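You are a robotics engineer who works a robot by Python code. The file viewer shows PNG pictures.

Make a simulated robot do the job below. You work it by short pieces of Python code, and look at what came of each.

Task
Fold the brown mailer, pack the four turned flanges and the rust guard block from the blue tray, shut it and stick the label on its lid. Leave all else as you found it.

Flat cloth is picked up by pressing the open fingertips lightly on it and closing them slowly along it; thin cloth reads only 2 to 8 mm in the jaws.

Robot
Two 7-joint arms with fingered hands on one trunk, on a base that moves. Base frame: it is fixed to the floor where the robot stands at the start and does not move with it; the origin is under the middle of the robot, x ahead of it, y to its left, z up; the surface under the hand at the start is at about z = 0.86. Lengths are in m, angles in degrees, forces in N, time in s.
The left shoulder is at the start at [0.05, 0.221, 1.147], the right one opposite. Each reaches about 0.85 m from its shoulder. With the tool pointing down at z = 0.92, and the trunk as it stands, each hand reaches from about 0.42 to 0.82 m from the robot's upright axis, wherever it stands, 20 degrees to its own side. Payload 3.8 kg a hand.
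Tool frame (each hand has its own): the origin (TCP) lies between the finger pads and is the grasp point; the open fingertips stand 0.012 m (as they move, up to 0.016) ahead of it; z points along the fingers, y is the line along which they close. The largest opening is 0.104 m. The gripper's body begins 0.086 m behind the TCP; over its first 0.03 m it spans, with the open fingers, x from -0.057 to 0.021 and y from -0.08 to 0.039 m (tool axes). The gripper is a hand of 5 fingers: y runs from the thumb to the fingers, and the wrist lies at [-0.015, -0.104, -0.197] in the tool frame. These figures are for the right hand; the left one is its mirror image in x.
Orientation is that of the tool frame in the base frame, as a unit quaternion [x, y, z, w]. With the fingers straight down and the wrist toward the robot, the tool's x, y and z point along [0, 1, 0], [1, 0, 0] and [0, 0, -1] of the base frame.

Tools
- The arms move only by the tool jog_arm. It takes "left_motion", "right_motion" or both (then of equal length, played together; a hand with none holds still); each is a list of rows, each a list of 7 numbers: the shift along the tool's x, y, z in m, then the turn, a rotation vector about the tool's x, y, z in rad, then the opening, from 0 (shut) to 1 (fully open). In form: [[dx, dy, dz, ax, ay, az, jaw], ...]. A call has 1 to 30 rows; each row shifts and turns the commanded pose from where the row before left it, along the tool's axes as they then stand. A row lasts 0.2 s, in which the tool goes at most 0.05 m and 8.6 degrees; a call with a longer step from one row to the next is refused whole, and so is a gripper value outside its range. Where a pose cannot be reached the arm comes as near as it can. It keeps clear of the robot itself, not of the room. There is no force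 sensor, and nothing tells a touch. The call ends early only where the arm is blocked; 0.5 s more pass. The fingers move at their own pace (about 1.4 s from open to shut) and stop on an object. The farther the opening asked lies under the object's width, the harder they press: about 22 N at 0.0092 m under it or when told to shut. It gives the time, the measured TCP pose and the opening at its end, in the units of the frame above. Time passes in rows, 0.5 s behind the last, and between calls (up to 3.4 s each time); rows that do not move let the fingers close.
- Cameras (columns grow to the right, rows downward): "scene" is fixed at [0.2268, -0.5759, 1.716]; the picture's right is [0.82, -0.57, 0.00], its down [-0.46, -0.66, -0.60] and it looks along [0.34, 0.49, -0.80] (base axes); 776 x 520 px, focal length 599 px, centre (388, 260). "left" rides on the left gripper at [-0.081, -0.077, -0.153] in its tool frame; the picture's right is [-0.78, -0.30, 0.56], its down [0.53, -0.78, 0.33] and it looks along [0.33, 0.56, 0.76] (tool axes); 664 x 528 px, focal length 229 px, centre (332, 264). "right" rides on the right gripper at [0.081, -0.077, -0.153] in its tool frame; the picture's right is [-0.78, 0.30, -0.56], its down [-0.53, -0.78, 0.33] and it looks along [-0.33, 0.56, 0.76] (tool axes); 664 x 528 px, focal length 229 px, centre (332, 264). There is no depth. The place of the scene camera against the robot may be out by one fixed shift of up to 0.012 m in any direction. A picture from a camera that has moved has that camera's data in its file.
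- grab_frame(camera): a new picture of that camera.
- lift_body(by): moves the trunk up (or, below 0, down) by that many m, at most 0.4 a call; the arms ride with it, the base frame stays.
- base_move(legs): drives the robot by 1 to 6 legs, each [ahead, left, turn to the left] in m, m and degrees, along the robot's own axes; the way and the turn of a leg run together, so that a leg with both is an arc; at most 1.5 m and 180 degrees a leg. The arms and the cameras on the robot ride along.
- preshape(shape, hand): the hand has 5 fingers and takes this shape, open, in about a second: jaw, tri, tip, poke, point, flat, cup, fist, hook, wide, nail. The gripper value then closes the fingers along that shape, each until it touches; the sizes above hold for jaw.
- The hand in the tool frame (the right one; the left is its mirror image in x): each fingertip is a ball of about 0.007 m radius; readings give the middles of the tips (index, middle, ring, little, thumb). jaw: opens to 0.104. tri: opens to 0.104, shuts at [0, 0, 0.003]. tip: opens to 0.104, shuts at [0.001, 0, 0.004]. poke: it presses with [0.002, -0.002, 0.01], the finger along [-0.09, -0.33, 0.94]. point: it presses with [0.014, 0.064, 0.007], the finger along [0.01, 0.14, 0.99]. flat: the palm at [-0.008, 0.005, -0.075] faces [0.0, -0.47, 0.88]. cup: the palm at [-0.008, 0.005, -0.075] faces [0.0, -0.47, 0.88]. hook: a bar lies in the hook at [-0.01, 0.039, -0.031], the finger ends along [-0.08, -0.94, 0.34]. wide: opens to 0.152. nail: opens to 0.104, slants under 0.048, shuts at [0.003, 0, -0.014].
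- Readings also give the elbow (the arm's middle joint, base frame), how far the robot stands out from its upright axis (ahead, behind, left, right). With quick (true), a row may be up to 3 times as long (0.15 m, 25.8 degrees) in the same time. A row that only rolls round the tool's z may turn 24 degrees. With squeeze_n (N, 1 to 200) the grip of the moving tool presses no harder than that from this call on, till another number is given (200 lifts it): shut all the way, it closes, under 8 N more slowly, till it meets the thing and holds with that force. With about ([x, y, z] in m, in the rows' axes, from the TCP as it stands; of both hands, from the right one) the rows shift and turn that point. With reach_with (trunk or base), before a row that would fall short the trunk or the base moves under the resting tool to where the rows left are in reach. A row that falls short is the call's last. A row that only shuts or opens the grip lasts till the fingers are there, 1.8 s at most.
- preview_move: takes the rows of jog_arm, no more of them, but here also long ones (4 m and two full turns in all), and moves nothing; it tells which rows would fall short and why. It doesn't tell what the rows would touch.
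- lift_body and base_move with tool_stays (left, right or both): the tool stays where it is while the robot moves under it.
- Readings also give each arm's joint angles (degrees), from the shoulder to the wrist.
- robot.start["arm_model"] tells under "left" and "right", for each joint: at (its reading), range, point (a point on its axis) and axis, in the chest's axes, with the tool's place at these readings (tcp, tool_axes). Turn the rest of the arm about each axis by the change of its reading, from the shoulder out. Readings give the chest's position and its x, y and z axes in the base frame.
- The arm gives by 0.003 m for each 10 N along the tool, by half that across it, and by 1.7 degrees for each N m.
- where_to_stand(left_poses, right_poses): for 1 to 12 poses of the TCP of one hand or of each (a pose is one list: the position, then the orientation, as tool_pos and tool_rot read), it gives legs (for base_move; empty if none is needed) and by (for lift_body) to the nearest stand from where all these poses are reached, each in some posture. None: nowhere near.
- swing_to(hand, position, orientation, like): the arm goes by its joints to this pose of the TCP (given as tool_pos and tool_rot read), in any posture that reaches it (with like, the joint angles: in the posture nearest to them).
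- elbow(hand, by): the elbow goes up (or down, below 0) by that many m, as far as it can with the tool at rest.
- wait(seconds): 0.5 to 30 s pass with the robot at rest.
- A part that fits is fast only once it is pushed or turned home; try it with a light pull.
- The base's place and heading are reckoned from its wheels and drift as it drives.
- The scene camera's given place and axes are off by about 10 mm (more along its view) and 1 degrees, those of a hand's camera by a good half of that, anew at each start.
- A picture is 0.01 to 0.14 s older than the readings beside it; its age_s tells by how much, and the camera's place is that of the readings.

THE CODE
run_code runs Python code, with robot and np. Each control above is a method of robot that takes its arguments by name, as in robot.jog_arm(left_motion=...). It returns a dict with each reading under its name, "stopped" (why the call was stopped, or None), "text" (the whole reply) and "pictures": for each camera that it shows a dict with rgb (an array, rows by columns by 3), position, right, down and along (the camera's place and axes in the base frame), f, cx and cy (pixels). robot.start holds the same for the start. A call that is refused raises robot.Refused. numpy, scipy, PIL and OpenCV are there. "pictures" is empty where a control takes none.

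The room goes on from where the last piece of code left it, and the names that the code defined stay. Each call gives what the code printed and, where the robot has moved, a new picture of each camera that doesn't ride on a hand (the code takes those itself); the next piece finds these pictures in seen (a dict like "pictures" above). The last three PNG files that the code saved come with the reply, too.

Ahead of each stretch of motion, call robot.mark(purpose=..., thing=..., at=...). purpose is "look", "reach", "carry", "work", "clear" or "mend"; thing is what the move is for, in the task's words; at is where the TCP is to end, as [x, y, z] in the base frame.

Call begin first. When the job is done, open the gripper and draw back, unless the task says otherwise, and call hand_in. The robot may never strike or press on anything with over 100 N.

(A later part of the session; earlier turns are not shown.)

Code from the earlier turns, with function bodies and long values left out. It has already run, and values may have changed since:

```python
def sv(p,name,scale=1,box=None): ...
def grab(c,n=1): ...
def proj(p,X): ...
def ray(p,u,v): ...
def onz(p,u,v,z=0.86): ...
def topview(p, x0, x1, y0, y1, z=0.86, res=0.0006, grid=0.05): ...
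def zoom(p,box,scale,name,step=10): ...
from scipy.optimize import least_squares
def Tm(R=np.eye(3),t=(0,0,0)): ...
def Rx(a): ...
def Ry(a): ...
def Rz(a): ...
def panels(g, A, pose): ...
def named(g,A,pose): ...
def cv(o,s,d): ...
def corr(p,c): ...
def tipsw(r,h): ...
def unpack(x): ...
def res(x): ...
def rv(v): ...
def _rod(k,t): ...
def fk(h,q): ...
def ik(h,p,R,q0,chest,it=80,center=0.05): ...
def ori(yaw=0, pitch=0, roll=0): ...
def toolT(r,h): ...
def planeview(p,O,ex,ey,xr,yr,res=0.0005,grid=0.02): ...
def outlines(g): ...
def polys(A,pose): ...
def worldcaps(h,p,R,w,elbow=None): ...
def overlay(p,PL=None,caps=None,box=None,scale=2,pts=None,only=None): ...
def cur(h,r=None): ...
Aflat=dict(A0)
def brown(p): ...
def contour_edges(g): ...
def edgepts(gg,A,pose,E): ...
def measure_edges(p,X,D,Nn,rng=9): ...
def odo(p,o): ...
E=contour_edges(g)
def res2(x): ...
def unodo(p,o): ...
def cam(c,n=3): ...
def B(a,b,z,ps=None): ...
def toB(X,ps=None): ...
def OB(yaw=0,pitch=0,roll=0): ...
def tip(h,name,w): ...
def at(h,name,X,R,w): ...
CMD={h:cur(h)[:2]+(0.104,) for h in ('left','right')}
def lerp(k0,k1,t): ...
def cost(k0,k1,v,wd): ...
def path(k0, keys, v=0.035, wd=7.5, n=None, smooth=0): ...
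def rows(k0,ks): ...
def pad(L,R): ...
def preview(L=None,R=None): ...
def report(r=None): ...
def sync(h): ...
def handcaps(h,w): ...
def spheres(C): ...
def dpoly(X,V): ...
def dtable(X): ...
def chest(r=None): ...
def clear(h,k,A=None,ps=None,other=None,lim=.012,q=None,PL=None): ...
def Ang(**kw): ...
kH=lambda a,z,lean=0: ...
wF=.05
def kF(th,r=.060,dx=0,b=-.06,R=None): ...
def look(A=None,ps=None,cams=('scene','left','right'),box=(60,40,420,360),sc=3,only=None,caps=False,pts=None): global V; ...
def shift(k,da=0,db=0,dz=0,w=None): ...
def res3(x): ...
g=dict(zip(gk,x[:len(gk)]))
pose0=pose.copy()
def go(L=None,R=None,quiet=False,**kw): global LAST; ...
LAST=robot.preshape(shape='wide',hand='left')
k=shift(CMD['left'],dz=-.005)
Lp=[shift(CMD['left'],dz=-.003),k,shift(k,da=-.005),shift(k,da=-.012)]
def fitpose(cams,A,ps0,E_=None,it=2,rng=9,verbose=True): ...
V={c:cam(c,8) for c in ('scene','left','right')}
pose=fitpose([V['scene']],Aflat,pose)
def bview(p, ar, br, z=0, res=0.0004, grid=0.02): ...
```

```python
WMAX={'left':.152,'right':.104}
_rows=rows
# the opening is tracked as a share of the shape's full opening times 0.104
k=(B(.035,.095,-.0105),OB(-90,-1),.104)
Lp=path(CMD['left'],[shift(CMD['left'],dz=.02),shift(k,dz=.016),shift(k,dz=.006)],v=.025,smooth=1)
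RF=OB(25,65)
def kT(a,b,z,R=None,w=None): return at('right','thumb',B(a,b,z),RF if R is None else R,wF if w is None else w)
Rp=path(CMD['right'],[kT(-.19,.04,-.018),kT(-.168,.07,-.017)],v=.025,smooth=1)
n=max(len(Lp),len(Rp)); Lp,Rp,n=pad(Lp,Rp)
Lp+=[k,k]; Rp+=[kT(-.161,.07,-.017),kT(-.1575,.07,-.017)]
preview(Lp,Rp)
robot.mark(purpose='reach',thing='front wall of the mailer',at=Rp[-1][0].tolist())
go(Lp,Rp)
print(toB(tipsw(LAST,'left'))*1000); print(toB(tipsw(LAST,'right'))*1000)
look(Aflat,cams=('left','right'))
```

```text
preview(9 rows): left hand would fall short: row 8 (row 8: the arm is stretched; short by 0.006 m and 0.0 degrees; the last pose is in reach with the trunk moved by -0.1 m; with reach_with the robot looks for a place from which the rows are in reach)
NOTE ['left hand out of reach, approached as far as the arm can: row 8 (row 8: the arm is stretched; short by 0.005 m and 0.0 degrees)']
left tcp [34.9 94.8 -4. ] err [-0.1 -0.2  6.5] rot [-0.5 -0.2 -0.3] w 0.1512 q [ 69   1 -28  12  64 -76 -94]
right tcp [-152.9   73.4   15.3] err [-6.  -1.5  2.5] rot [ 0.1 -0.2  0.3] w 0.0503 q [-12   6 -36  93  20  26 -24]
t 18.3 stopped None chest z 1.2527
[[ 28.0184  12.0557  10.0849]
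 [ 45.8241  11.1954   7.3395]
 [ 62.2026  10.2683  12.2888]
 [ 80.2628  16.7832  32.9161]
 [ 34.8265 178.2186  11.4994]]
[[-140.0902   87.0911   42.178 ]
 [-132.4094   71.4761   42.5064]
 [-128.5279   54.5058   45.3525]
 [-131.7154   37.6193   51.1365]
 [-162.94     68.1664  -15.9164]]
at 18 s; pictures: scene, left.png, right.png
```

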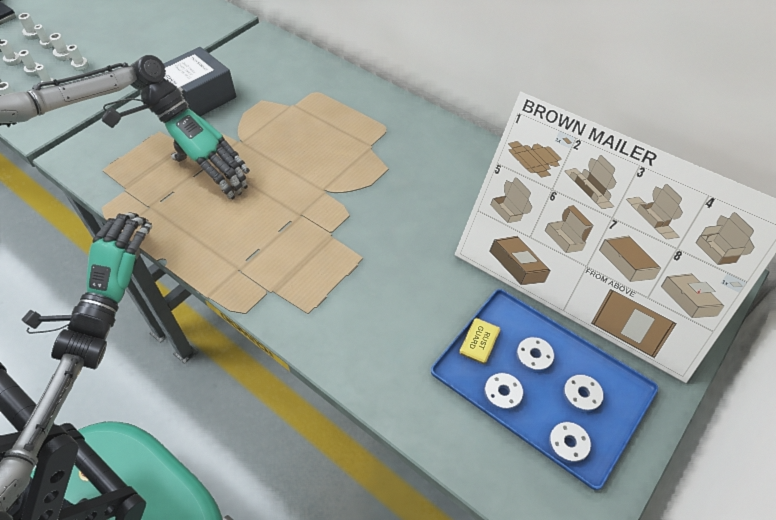

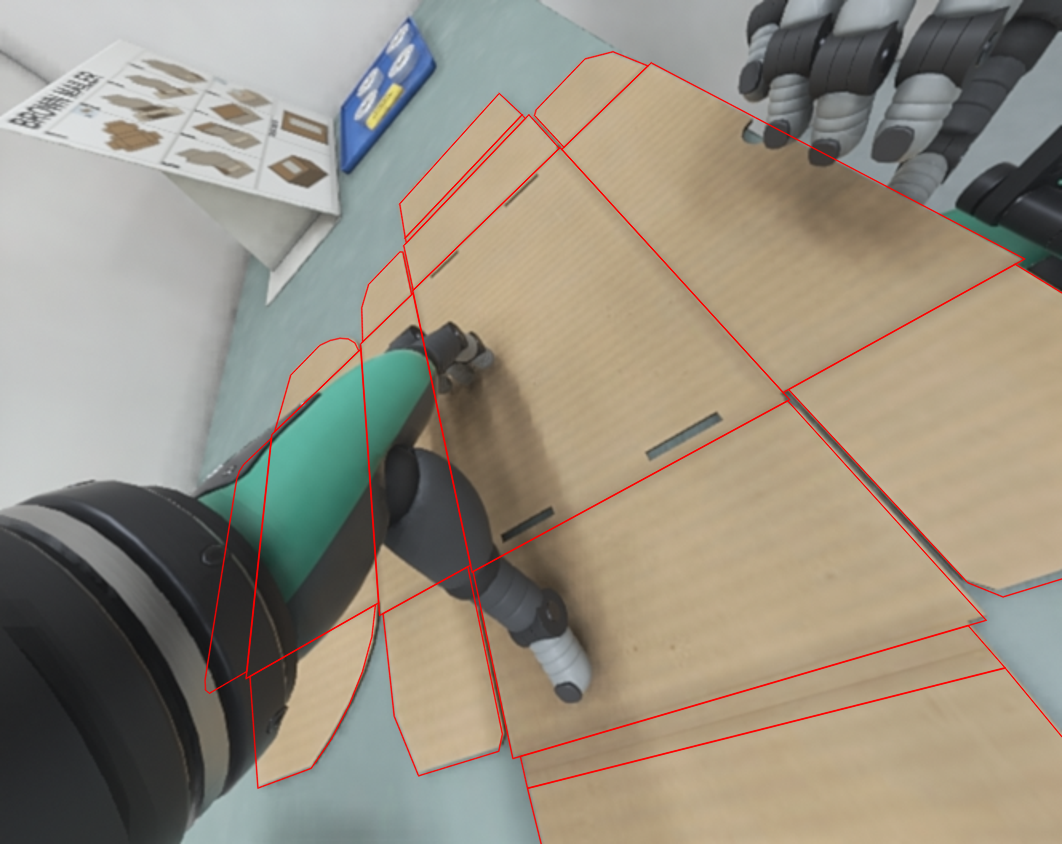

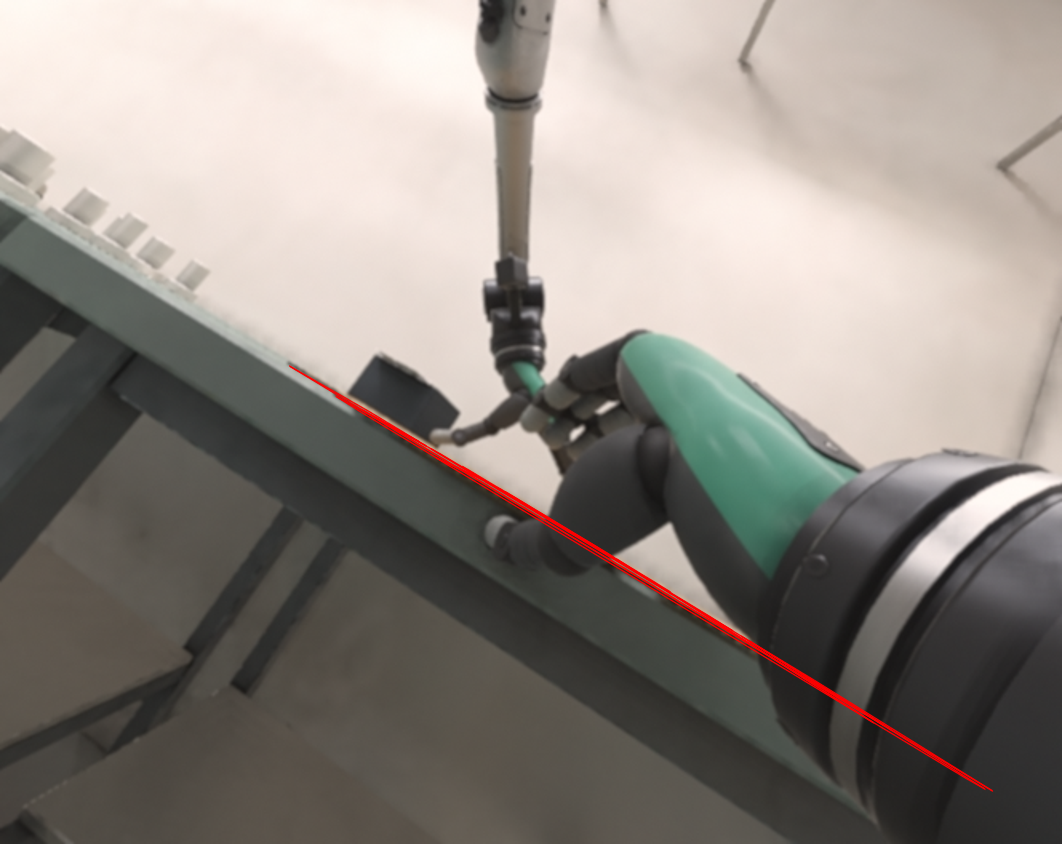

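```python
def preview(L=None,R=None,show=True):
    L,R,n=pad(L,R); st=max(1,int(np.ceil(n/30))); idx=list(range(n-1,-1,-st))[::-1]; kw={}
    if L: kw['left_motion']=rows(CMD['left'],[L[i] for i in idx])
    if R: kw['right_motion']=rows(CMD['right'],[R[i] for i in idx])
    t=robot.preview_move(**kw)['text']; ok=t.startswith('every row is in reach')
    if show or not ok: print('preview(%d rows):'%n,'\n'.join(l for l in t.split('\n') if 'fingertips at' not in l))
    return ok
def run(L=None,R=None,purpose=None,thing=None,hand=None,**kw):
    if not preview(L,R,False): raise RuntimeError('not in reach')
    if purpose: robot.mark(purpose=purpose,thing=thing,at=[float(v) for v in ((L if hand=='left' else R) or L)[-1][0]])
    return go(L,R,**kw)
sync('left'); sync('right')
k=(B(.012,.095,-.0115),OB(-90,-.5),.104)
Lp=[shift(CMD['left'],dz=.003,da=-.008),shift(k,dz=.008),k]
Rp=[shift(CMD['right'],da=.002)]
run(Lp,Rp,'reach','front wall of the mailer')
print(toB(tipsw(LAST,'left'))*1000); print(toB(tipsw(LAST,'right'))[4]*1000)
```

```text
left tcp [11.7 93.8 -8.1] err [-0.3 -1.2  3.4] rot [-0.8 -0.5  0.4] w 0.1519 q [ 55   8 -26  40  62 -81 -82]
right tcp [-151.5   73.2   14.3] err [-0.6 -0.2 -1. ] rot [0. 0. 0.] w 0.0507 q [-11   6 -36  93  20  26 -24]
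t 19.5 stopped None chest z 1.2523
[[  5.7398  11.2869   7.1957]
 [ 23.0433  10.2103   7.7622]
 [ 39.9291   9.9381   9.6206]
 [ 57.7903  16.9764  30.2492]
 [  9.5754 177.7192   7.0238]]
[-161.5453   67.9323  -16.9164]
at 20 s; pictures: scene
```

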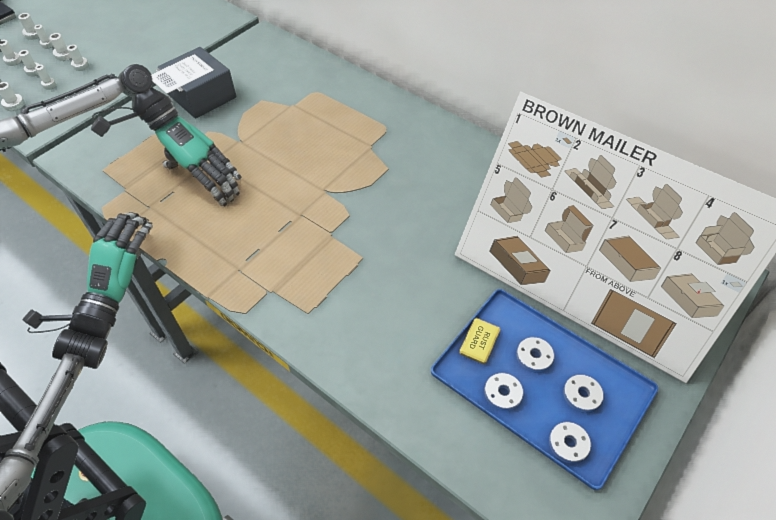

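```python
k=CMD['right']
Rp=[shift(k,da=.002,dz=.003),shift(k,da=.002,dz=.010),shift(k,da=.002,dz=.017),shift(k,da=.003,dz=.023),shift(k,da=.006,dz=.028)]
run(None,Rp,'work','front wall of the mailer')
print(toB(tipsw(LAST,'right'))[4]*1000)
look(Ang(F=12),cams=('left','right'),only=['F','EFL','EFR','base'])
```

```text
left tcp [13.3 93.6 -6.8] err [ 1.3 -1.4  4.7] rot [-0.9 -0.5  0.5] w 0.1519 q [ 55   8 -26  40  62 -81 -82]
right tcp [-146.7   75.5   43.4] err [-1.9  2.1  0.1] rot [-0.   0.4  0. ] w 0.0519 q [-13   4 -35  99  20  20 -26]
t 21.1 stopped None chest z 1.2522
[-157.8091   71.1239   11.2136]
at 21 s; pictures: scene, left.png, right.png
```

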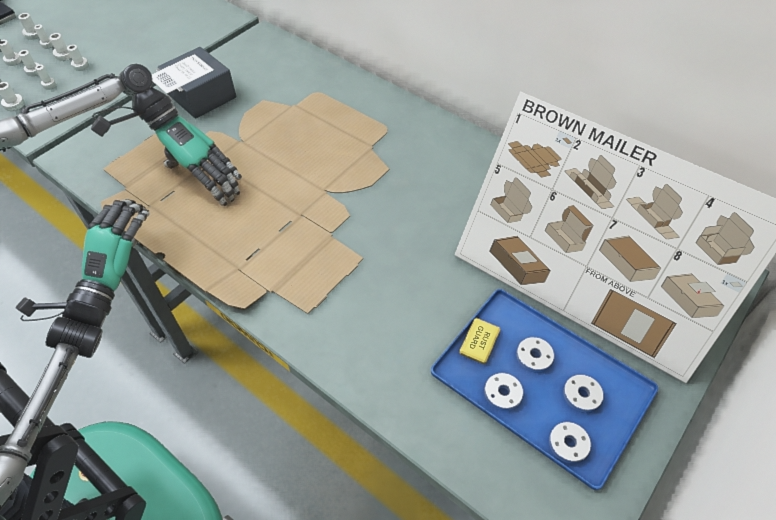

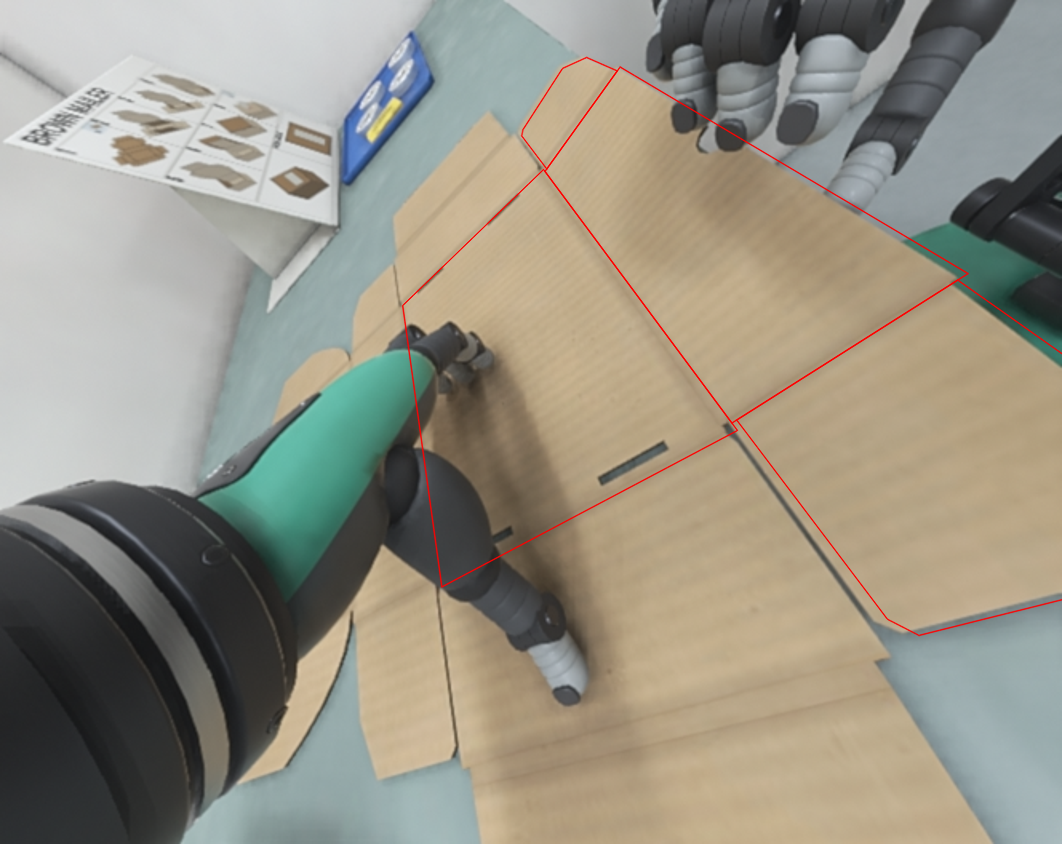

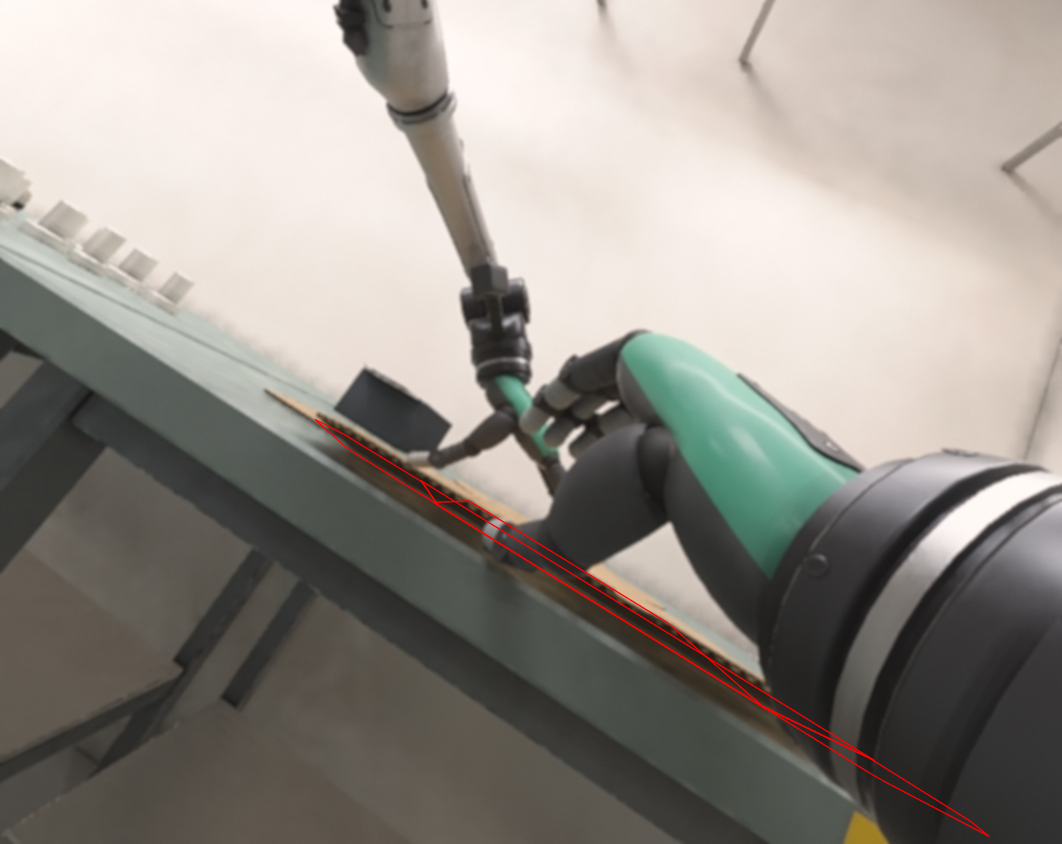

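```python
Enof=[e for e in E if e[0] not in('F','EFL','EFR')]
pose=fitpose([cam('scene')],Aflat,pose,Enof)
keys=[kT(-.152,.068,.012),kT(-.146,.066,.013)]+[kF(th,b=.062) for th in range(25,116,10)]
Rp=path(CMD['right'],keys[:2],v=.006)+path(keys[1],keys[2:],v=.011)
print(clear('right',Rp[-1],Ang(F=115),other=CMD['left']))
run(None,Rp,'work','front wall of the mailer')
print(toB(tipsw(LAST,'right'))[4]*1000)
look(Ang(F=115),only=['F','EFL','EFR','base'],cams=('scene','left'))
```

```text
fit [78] rms 0.2 rel start [-1.4  0.5  0. ] 0.21
F:thumb3,2
left tcp [12.2 92.9 -5.8] err [ 1.3 -2.   5.7] rot [-0.9 -0.5  0.6] w 0.1518 q [ 55   8 -26  40  62 -81 -82]
right tcp [-54.9  66.7  89. ] err [-2.5 -0.3  1.2] rot [ 0.3  0.4 -0.2] w 0.0472 q [  1   0 -30  94  22  10 -23]
t 24.1 stopped None chest z 1.2522
[-62.7393  61.2764  61.8908]
at 24 s; pictures: scene, scene.png, left.png
```

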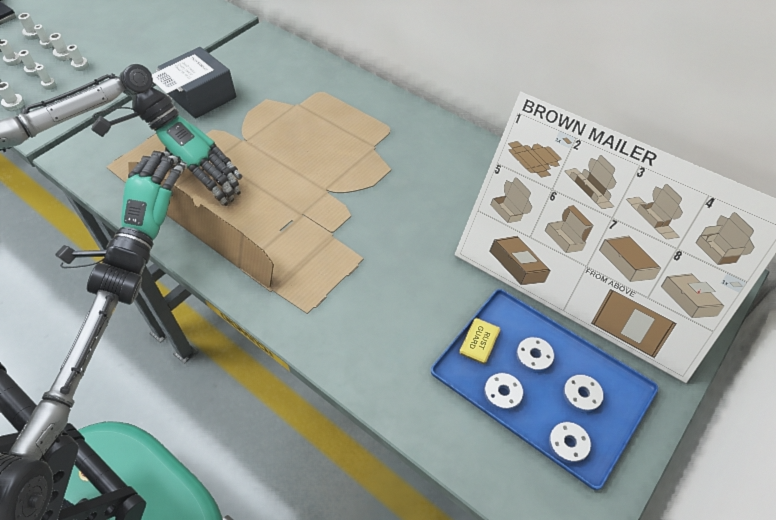

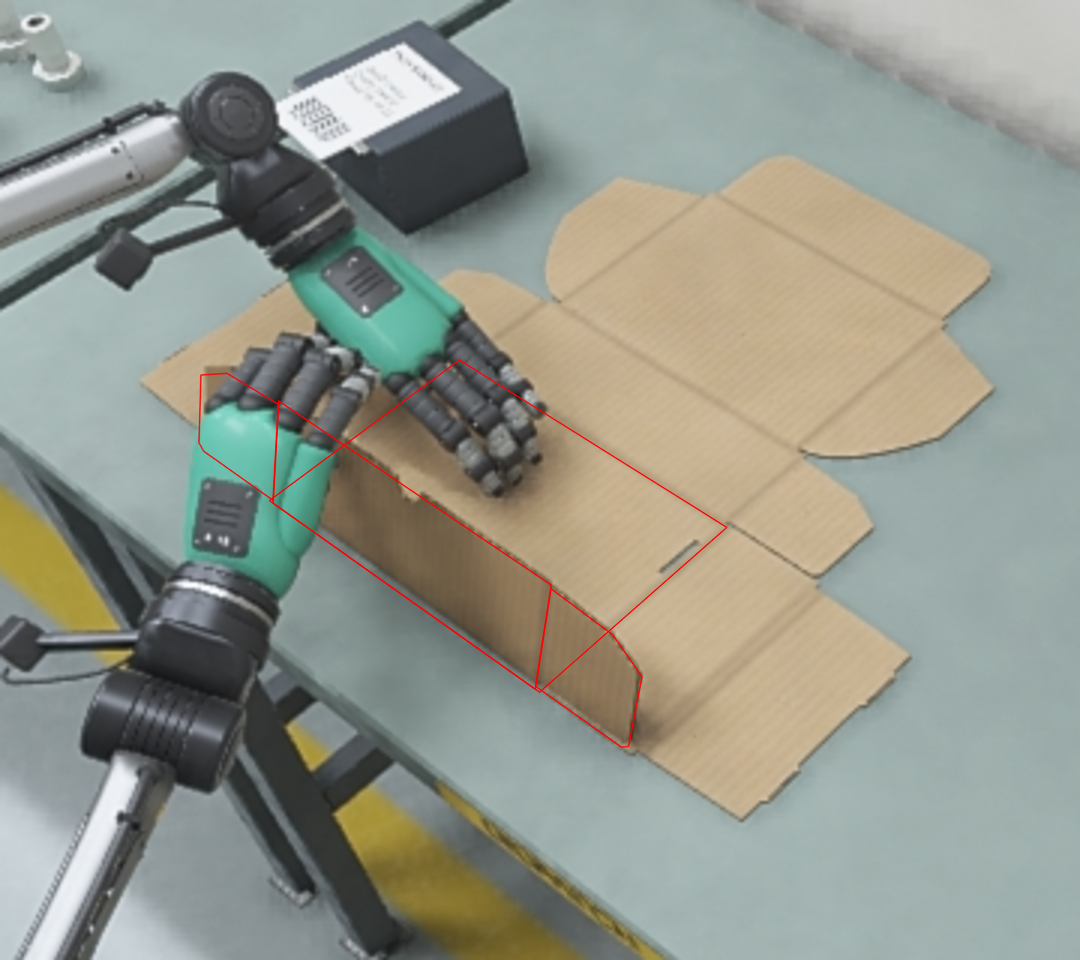

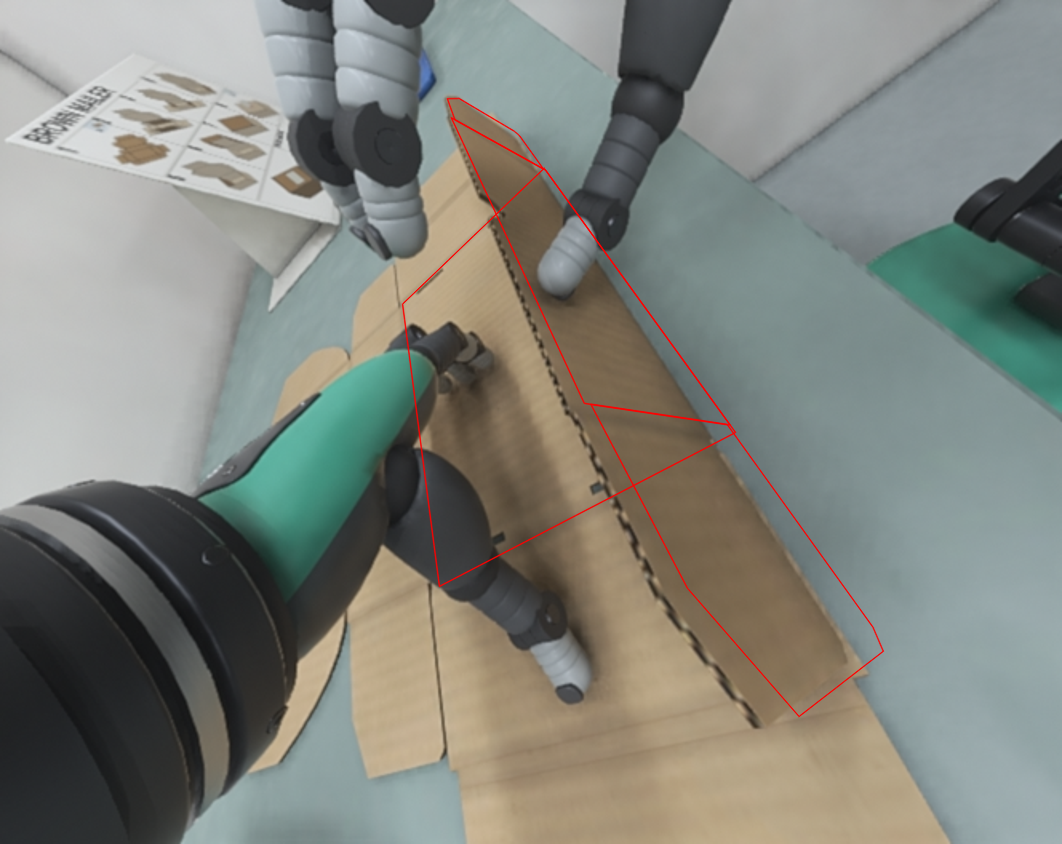

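```python
print(toB(tipsw(LAST,'left'))*1000)
pose=fitpose([cam('scene')],Aflat,pose,Enof)
Rp=path(CMD['right'],[kF(th,b=.055) for th in (105,95,85,75,68)],v=.014)
run(None,Rp,'clear','front wall of the mailer')
print(toB(tipsw(LAST,'left'))*1000)
pose=fitpose([cam('scene')],Aflat,pose,Enof)
look(Ang(F=90),only=['F','EFL','EFR','base'],cams=('scene','left'))
```

```text
[[  6.8893  10.2883   9.6627]
 [ 24.0148   9.7294   8.0214]
 [ 41.0888   9.2125  12.0797]
 [ 58.9003  16.4321  32.6886]
 [  9.8152 177.544    8.2542]]
fit [80] rms 0.14 rel start [2.6 0.7 0. ] -0.62
left tcp [ 6.7 92.9 -6. ] err [ 1.3 -1.9  5.5] rot [-0.9 -0.5  0.6] w 0.1518 q [ 54   8 -26  40  62 -81 -82]
right tcp [-101.6   60.6   82.5] err [-1.1  0.5  0.2] rot [ 0.   0.1 -0.3] w 0.0508 q [ -7   2 -31 101  21  12 -24]
t 25.5 stopped None chest z 1.2522
[[  2.635   10.2432   9.4627]
 [ 19.7744   9.8301   7.3222]
 [ 36.8466   9.6655  11.8797]
 [ 54.5511  17.1437  32.4886]
 [  4.328  177.2636   8.6672]]
fit [79] rms 0.27 rel start [2.4 0.5 0. ] -0.57
at 26 s; pictures: scene, scene.png, left.png
```

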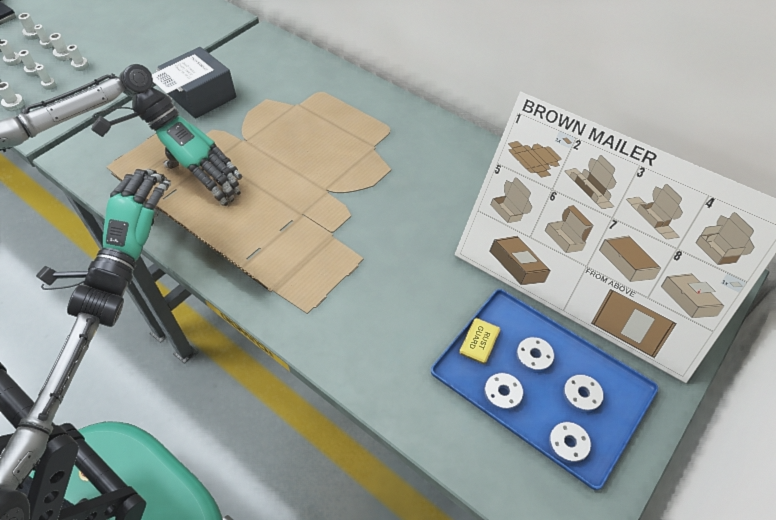

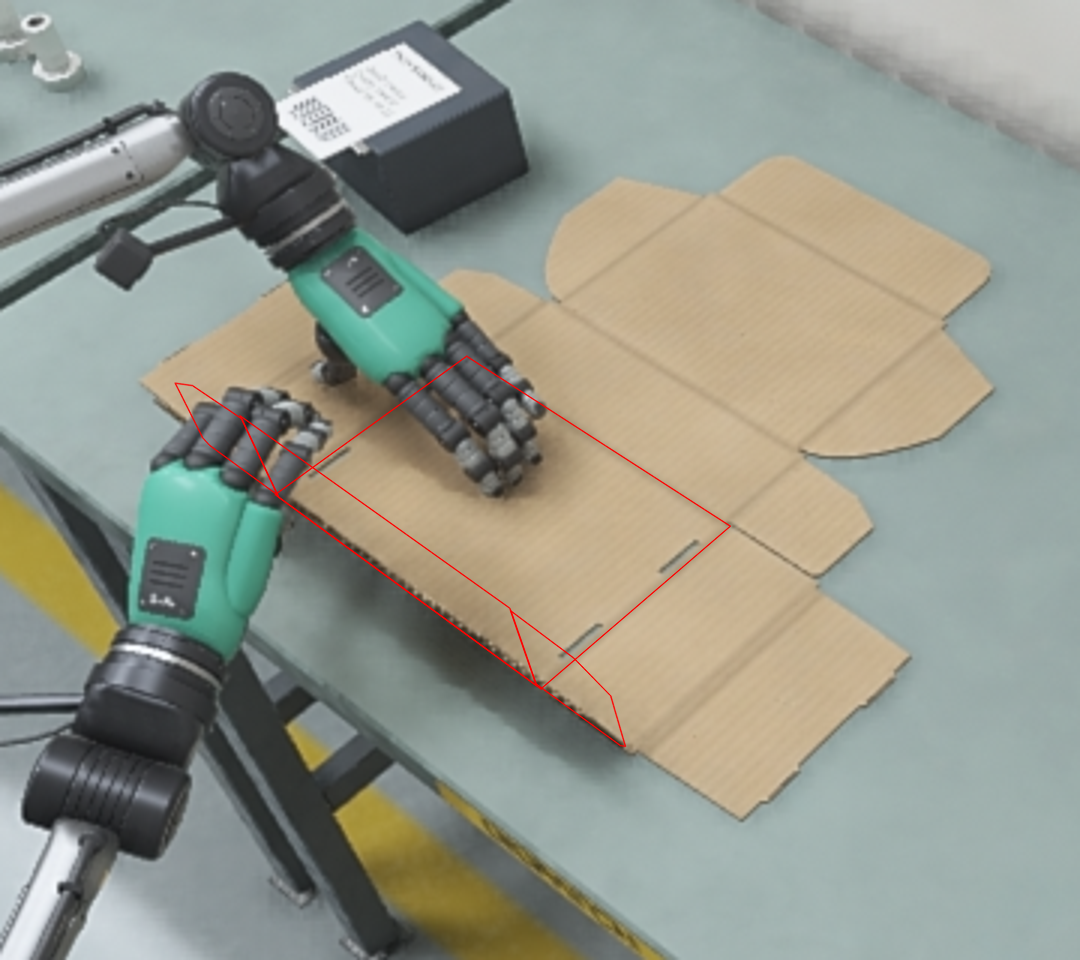

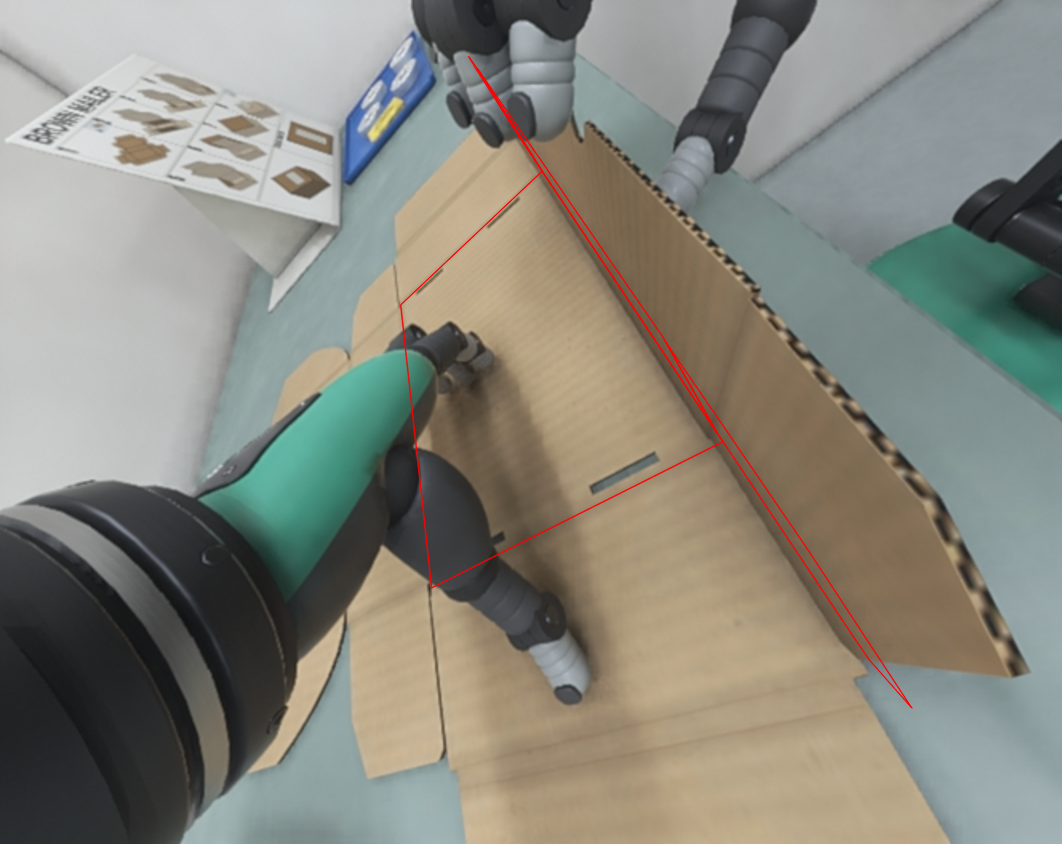

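```python
def fitang(obsl,A,keys,ps=None,freepose=False,sc=1.6,show=True):
    # obsl: list of (camera, name or (panel,a,b), (u,v)) in picture pixels
    ps=np.array(pose if ps is None else ps,float)
    def f(x):
        AA=dict(A); AA.update(zip(keys,x)); pp=ps.copy()
        if freepose: pp[[0,1,3]]+=x[len(keys):]*[.001,.001,1]
        N=named(g,AA,pp); T=panels(g,AA,pp); o=[]
        for c,k,uv in obsl:
            X=N[k] if isinstance(k,str) else (T[k[0]]@np.array([k[1],k[2],0,1]))[:3]
            o+=list(proj(c,X)-uv)
        return np.r_[o,[(x[i]-A[k])*.005 for i,k in enumerate(keys)]]
    s=least_squares(f,np.r_[[A[k] for k in keys],[0,0,0] if freepose else []],loss='soft_l1')
    AA=dict(A); AA.update(zip(keys,s.x)); pp=ps.copy()
    if freepose: pp[[0,1,3]]+=s.x[len(keys):]*[.001,.001,1]
    if show: print({k:round(float(AA[k]),1) for k in keys},s.x[len(keys):].round(1),'res',s.fun[:2*len(obsl)].round(1))
    return AA,pp
L_=lambda u,v:(u/1.6,v/1.6)
fitang([(V['left'],'fTopL',L_(752,290)),(V['left'],'EFLc',L_(1016,672)),(V['left'],'EFLc2',L_(930,497))],Ang(F=70),['F','EFL'])
Rp=path(CMD['right'],[kF(th,b=.055) for th in (58,48)],v=.014)
run(None,Rp,'clear','front wall of the mailer')
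look(Ang(F=60),only=['F','EFL','EFR','base'],cams=('left',))
```

```text
{'F': 73.5, 'EFL': 1.0} [] res [ 0.4 -1.1  1.6  6.8 -0.9  3.1]
left tcp [ 7.2 93.3 -6.9] err [ 1.4 -1.7  4.6] rot [-1.  -0.5  0.5] w 0.1513 q [ 54   8 -26  40  62 -81 -82]
right tcp [-116.    59.5   69.3] err [ 0.6 -0.7  0.6] rot [ 0.1  0.  -0.2] w 0.0508 q [ -9   4 -32 100  20  15 -24]
t 27.1 stopped None chest z 1.2522
at 27 s; pictures: scene, left.png
```

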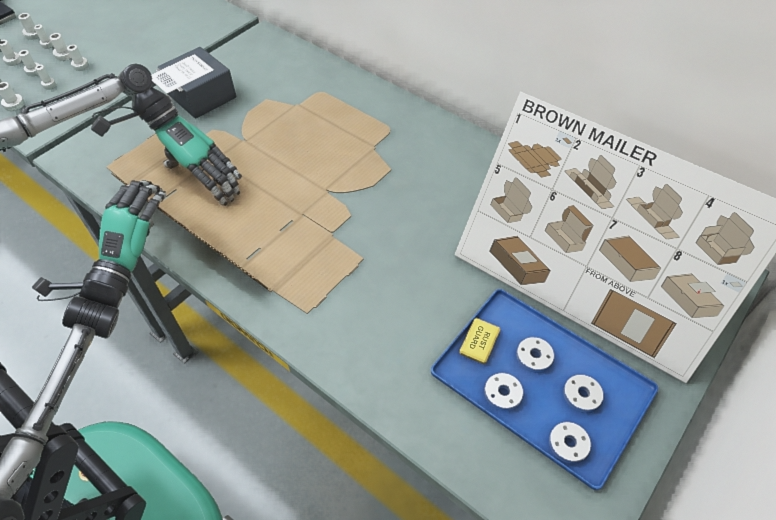

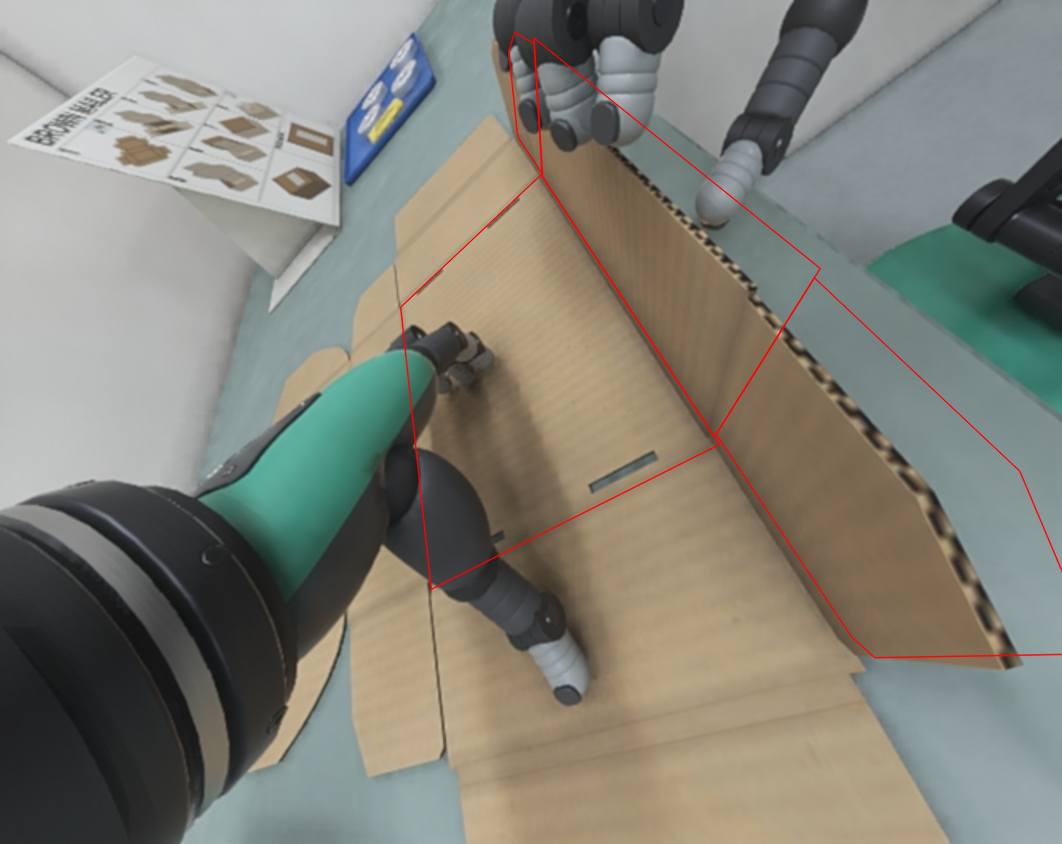

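```python
_hc2=handcaps
SHAPE={'left':'wide','right':'jaw'}
def handcaps(h,w):
    if SHAPE[h]!='wide': return _hc2(h,w)
    C=[c for c in _hc2('right',.104) if c[0] in('palm','flange','j6','cam','bracket')]
    for nm,x0,x1,dz,dy in (('index',.012,.0065,0,0),('middle',-.009,-.011,0,.01),('ring',-.028,-.028,-.003,.008),('little',-.047,-.046,-.022,0)):
        M=np.array([x0,.027,-.078+dz*.3]);Pp=np.array([(x0+x1)/2,.06+dy,-.055+dz*.6]);Dd=np.array([x1,.074+dy*.6,-.032+dz]);Tt=np.array([x1,.083,-.014+dz])
        C+=[(nm+'1',M,Pp,.0095),(nm+'2',Pp,Dd,.0085),(nm+'3',Dd,Tt,.0075)]
    C+=[('thumb0',np.array([0,-.032,-.09]),np.array([0,-.045,-.066]),.016),('thumb1',np.array([0,-.045,-.066]),np.array([0,-.068,-.026]),.0105),('thumb3',np.array([0,-.068,-.026]),np.array([0,-.084,-.014]),.0075)]
    m=np.array([-1,1,1]) if h=='left' else np.ones(3)
    return [(n,a*m,b*m,r) for n,a,b,r in C]
keys=[kF(55,b=.02),kF(64,b=-.03)]+[kF(th,b=-.04) for th in (75,85,95,105,115,125,132,137)]
print(clear('right',keys[-1],Ang(F=138),other=cur('left')),'|',clear('left',cur('left'),Ang(F=138)))
Rp=path(CMD['right'],keys[:3],v=.03)+path(keys[2],keys[3:],v=.012)
run(None,Rp,'work','front wall of the mailer')
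print(toB(tipsw(LAST,'right'))[4]*1000)
V={c:cam(c) for c in ('scene','left')}
pose=fitpose([V['scene']],Aflat,pose,Enof)
sv(overlay(V['left'],polys(Ang(F=137),pose),None,None,1.6,only=['F','EFL','EFR','base']),'a.png')
Rp=path(CMD['right'],[kF(th,b=-.04) for th in (127,117,107,97,87,77)],v=.02)
run(None,Rp,'clear','front wall of the mailer')
look(Ang(F=90),only=['F','EFL','EFR','base'],cams=('scene','left'))
```

```text
F:thumb3,3 | base:index3,0 SL:thumb3,-1 table:thumb3,0
left tcp [ 5.6 92.8 -6.6] err [-0.2 -2.1  4.9] rot [-0.9 -0.5  0.4] w 0.1518 q [ 55   8 -26  40  62 -81 -82]
right tcp [-33.6 -35.2  79.9] err [-1.5 -0.3  2.9] rot [ 0.   0.3 -0.5] w 0.0483 q [  5  17 -29  95  30  14 -14]
t 29.6 stopped None chest z 1.2513
[-42.0066 -40.4382  51.3998]
fit [80] rms 0.15 rel start [16.2 -0.4  0. ] 3.21
left tcp [-1.1 93.5 -5.7] err [ 0.6 -2.6  5.8] rot [-1.1 -0.4  0.3] w 0.1518 q [ 55   8 -26  40  62 -81 -82]
right tcp [-91.3 -35.1  85.2] err [ 0.3  0.5 -1.2] rot [ 0.   0.1 -0.3] w 0.0507 q [ -3  19 -27 104  29  13 -15]
t 31.0 stopped None chest z 1.2513
at 31 s; pictures: scene, a.png, scene.png, left.png
```

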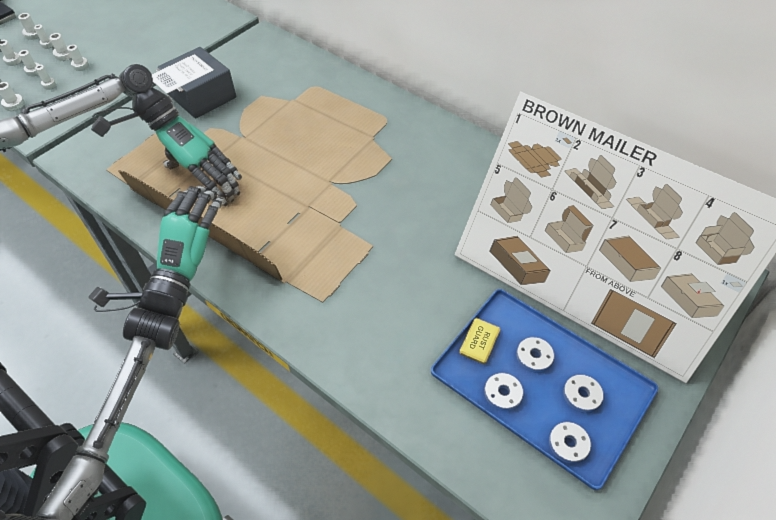

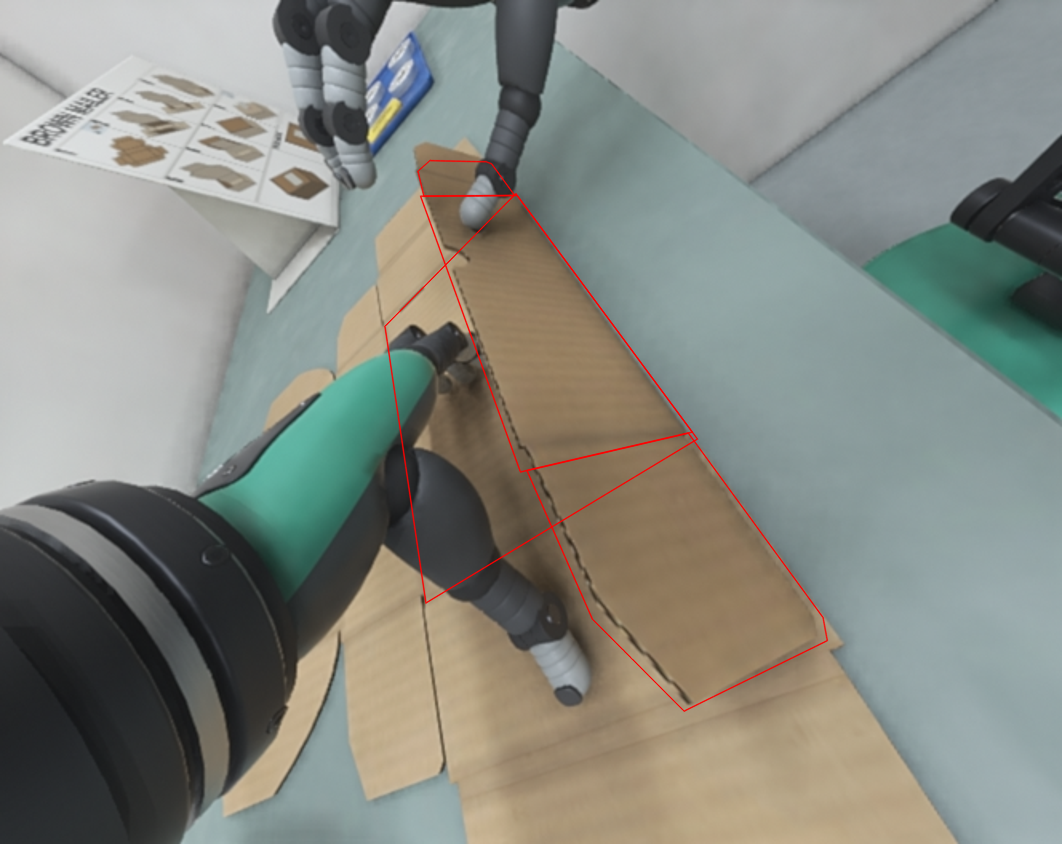

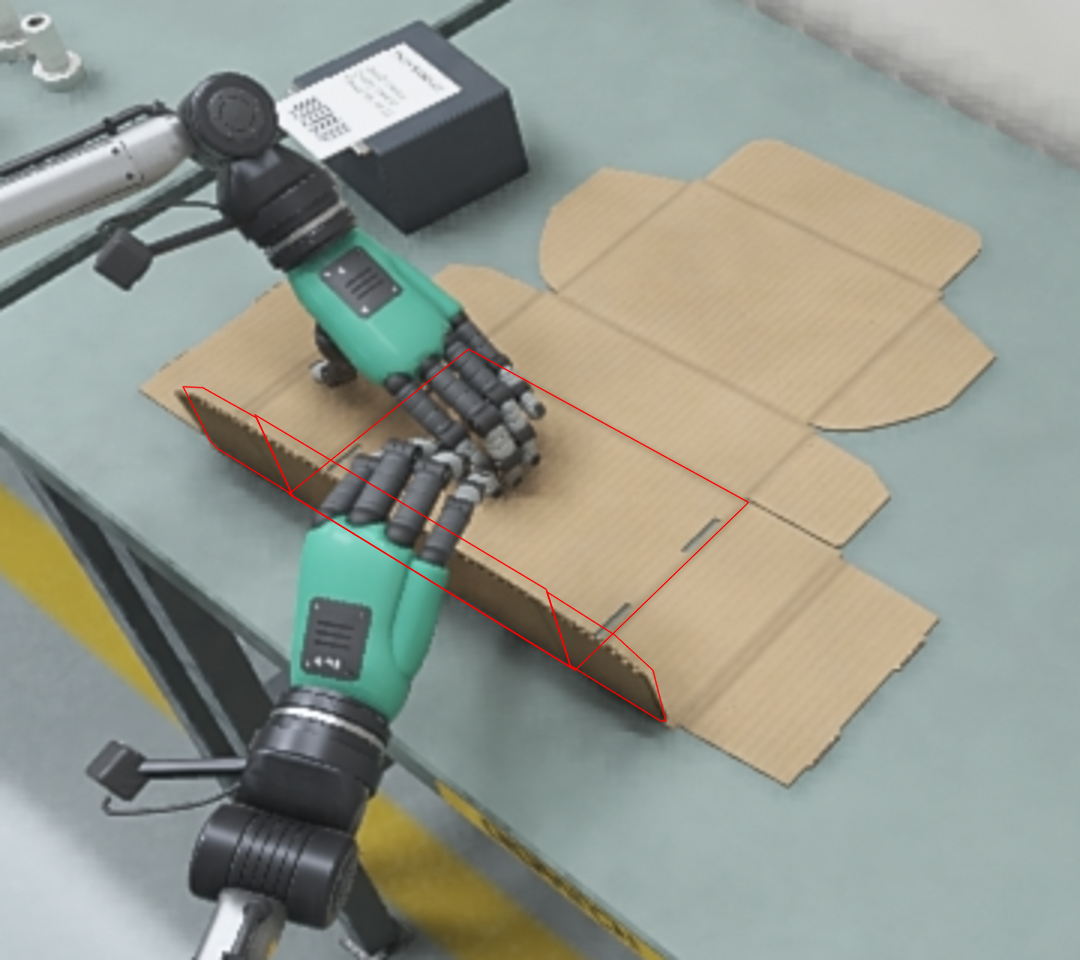

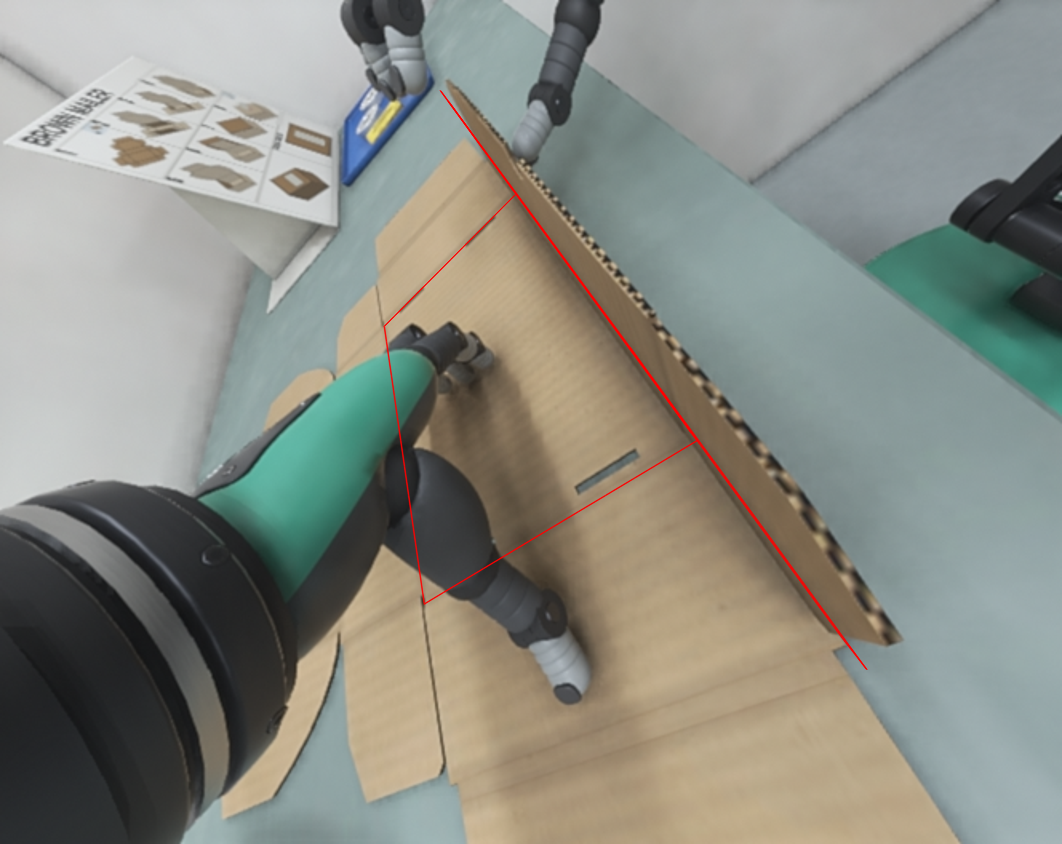

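```python
AS,_=fitang([(V['left'],'EFLc',L_(893,640)),(V['scene'],'EFLc',(60+178/3,40+391/3)),(V['scene'],'EFRc',(60+644/3,40+679/3))],Ang(F=83),['F'])
AS=Ang(F=AS['F'])
def kB(th,r,b,tau,lam,w,n=.009,h='right',name='middle'):
    # hand in the back wall's frame: fingers behind it, thumb before it
    t=np.radians(th); u=np.array([np.cos(t),0,np.sin(t)]); nn=np.array([np.sin(t),0,-np.cos(t)])
    R=Rz(pose[3])@np.stack([u,nn,[0,1,0]],1)@Ry(-tau)@Rx(lam)
    X=np.array([g['D2'],b,0])+u*r+nn*n
    return at(h,name,B(*X),R,w)
def kW(a,b,dz,lean=0,pitch=0):
    # left hand, wide: a,b of the midpoint between index and thumb tips; turned about that line and about the thumb
    R=Rz(pose[3])@Rx(-pitch)@Ry(-lean)@ori(-90)
    th=np.array([-.002,-.084,-.014])
    return (B(a,b+.083,.0075+dz)-R@th,R,.104)
pose_now=pose.copy()
psW=pose0.copy(); psW[3]=pose0[3]-1.0; psW[:3]=B(-.154+.04,-.005,0,pose0)
pose=psW
_ch=chest
for fwd in (0,.06):
    def chest(r=None):
        R,p=_ch(); return R,p+Rz(16.3)@np.array([fwd,0,0])
    q=np.array([30,40,0,60,0,-60,60.]); print('fwd',fwd)
    kl=kW(.01,.05,0,33)
    for th,r,b,tau,lam,w in [(10,.125,-.155,-20,-25,.07),(30,.115,-.15,-10,-15,.07),(50,.10,-.13,10,-5,.06),(70,.08,-.112,25,5,.05),(90,.07,-.105,33,12,.045),(110,.068,-.105,36,15,.04),(127,.068,-.105,38,15,.04)]:
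        A=dict(AS); A['B']=th
        print(th,clear('right',kB(th,r,b,tau,lam,w),A,other=kl,q=q,lim=.006),'||',clear('left',kl,A,lim=.006))
    print(clear('left',kl,AS,q=np.array(LAST['left_joint angles'])))
chest=_ch; pose=pose_now
```

```text
{'F': 85.4} [] res [ 0.6 12.6 -0.1  0.   1.2 -1.1]
fwd 0
10 q[50, 1, 9, 50, 23, -82, 100] WR:index2,-6 table:ring3,6 || base:index3,-2 SL:thumb3,1 table:index3,-1
30 q[34, 6, 7, 72, 45, -77, 81] EBR:little2,4 WR:index2,-4 || base:index3,-2 SL:thumb3,1 table:index3,-1
50 q[31, 14, 0, 74, 64, -75, 53] EBR:little3,1 WR:index1,-5 || base:index3,-2 SL:thumb3,1 table:index3,-1
70 q[28, 19, -6, 79, 72, -74, 32] B:ring3,3 LID:index3,2 EBR:ring3,2 WR:palm,-9 || base:index3,-2 SL:thumb3,1 table:index3,-1
90 q[21, 23, -9, 89, 74, -67, 17] B:middle3,2 LID:index3,2 EBR:ring3,3 WR:palm,-12 || base:index3,-2 SL:thumb3,1 table:index3,-1
110 q[10, 24, -7, 98, 77, -56, -1] B:middle3,2 LID:index3,2 EBR:ring3,3 WR:palm,-11 || base:index3,-2 SL:thumb3,1 table:index3,-1
127 q[-1, 21, -3, 102, 84, -45, -26] B:middle3,2 LID:index3,2 EBR:ring3,3 WR:palm,-14 || base:index3,-2 B:little3,-5 LID:palm,-13 T:j6,4 SL:thumb3,1 WL:j6,-15 table:index3,-1
q[15, 23, -31, 104, 44, -58, -70] base:index3,-2 SL:thumb3,1 table:index3,-1
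fwd 0.06
10 q[35, 1, 7, 75, 26, -90, 105] WR:index2,-6 table:ring3,6 || base:index3,-2 SL:thumb3,1 table:index3,-1
30 q[21, 10, 5, 89, 49, -78, 87] EBR:little2,4 WR:index2,-4 || base:index3,-2 SL:thumb3,1 table:index3,-1
50 q[18, 19, 0, 91, 68, -74, 59] EBR:little3,1 WR:index1,-5 || base:index3,-2 SL:thumb3,1 table:index3,-1
70 q[16, 24, -6, 95, 75, -71, 37] B:ring3,3 LID:index3,2 EBR:ring3,2 WR:palm,-9 || base:index3,-2 SL:thumb3,1 table:index3,-1
90 q[9, 28, -7, 103, 76, -64, 21] B:middle3,2 LID:index3,2 EBR:ring3,3 WR:palm,-12 || base:index3,-2 SL:thumb3,1 table:index3,-1
110 q[-2, 28, -4, 111, 78, -53, 1] B:middle3,2 LID:index3,2 EBR:ring3,3 WR:palm,-11 || base:index3,-2 SL:thumb3,1 table:index3,-1
127 q[-13, 24, -1, 113, 86, -42, -26] B:middle3,2 LID:index3,2 EBR:ring3,3 WR:palm,-14 || base:index3,-2 B:little3,-5 LID:palm,-13 T:j6,4 SL:thumb3,1 WL:j6,-15 table:index3,-1
q[5, 27, -30, 116, 40, -57, -66] base:index3,-2 SL:thumb3,1 table:index3,-1
at 31 s; pictures: none, as the robot has not moved
```

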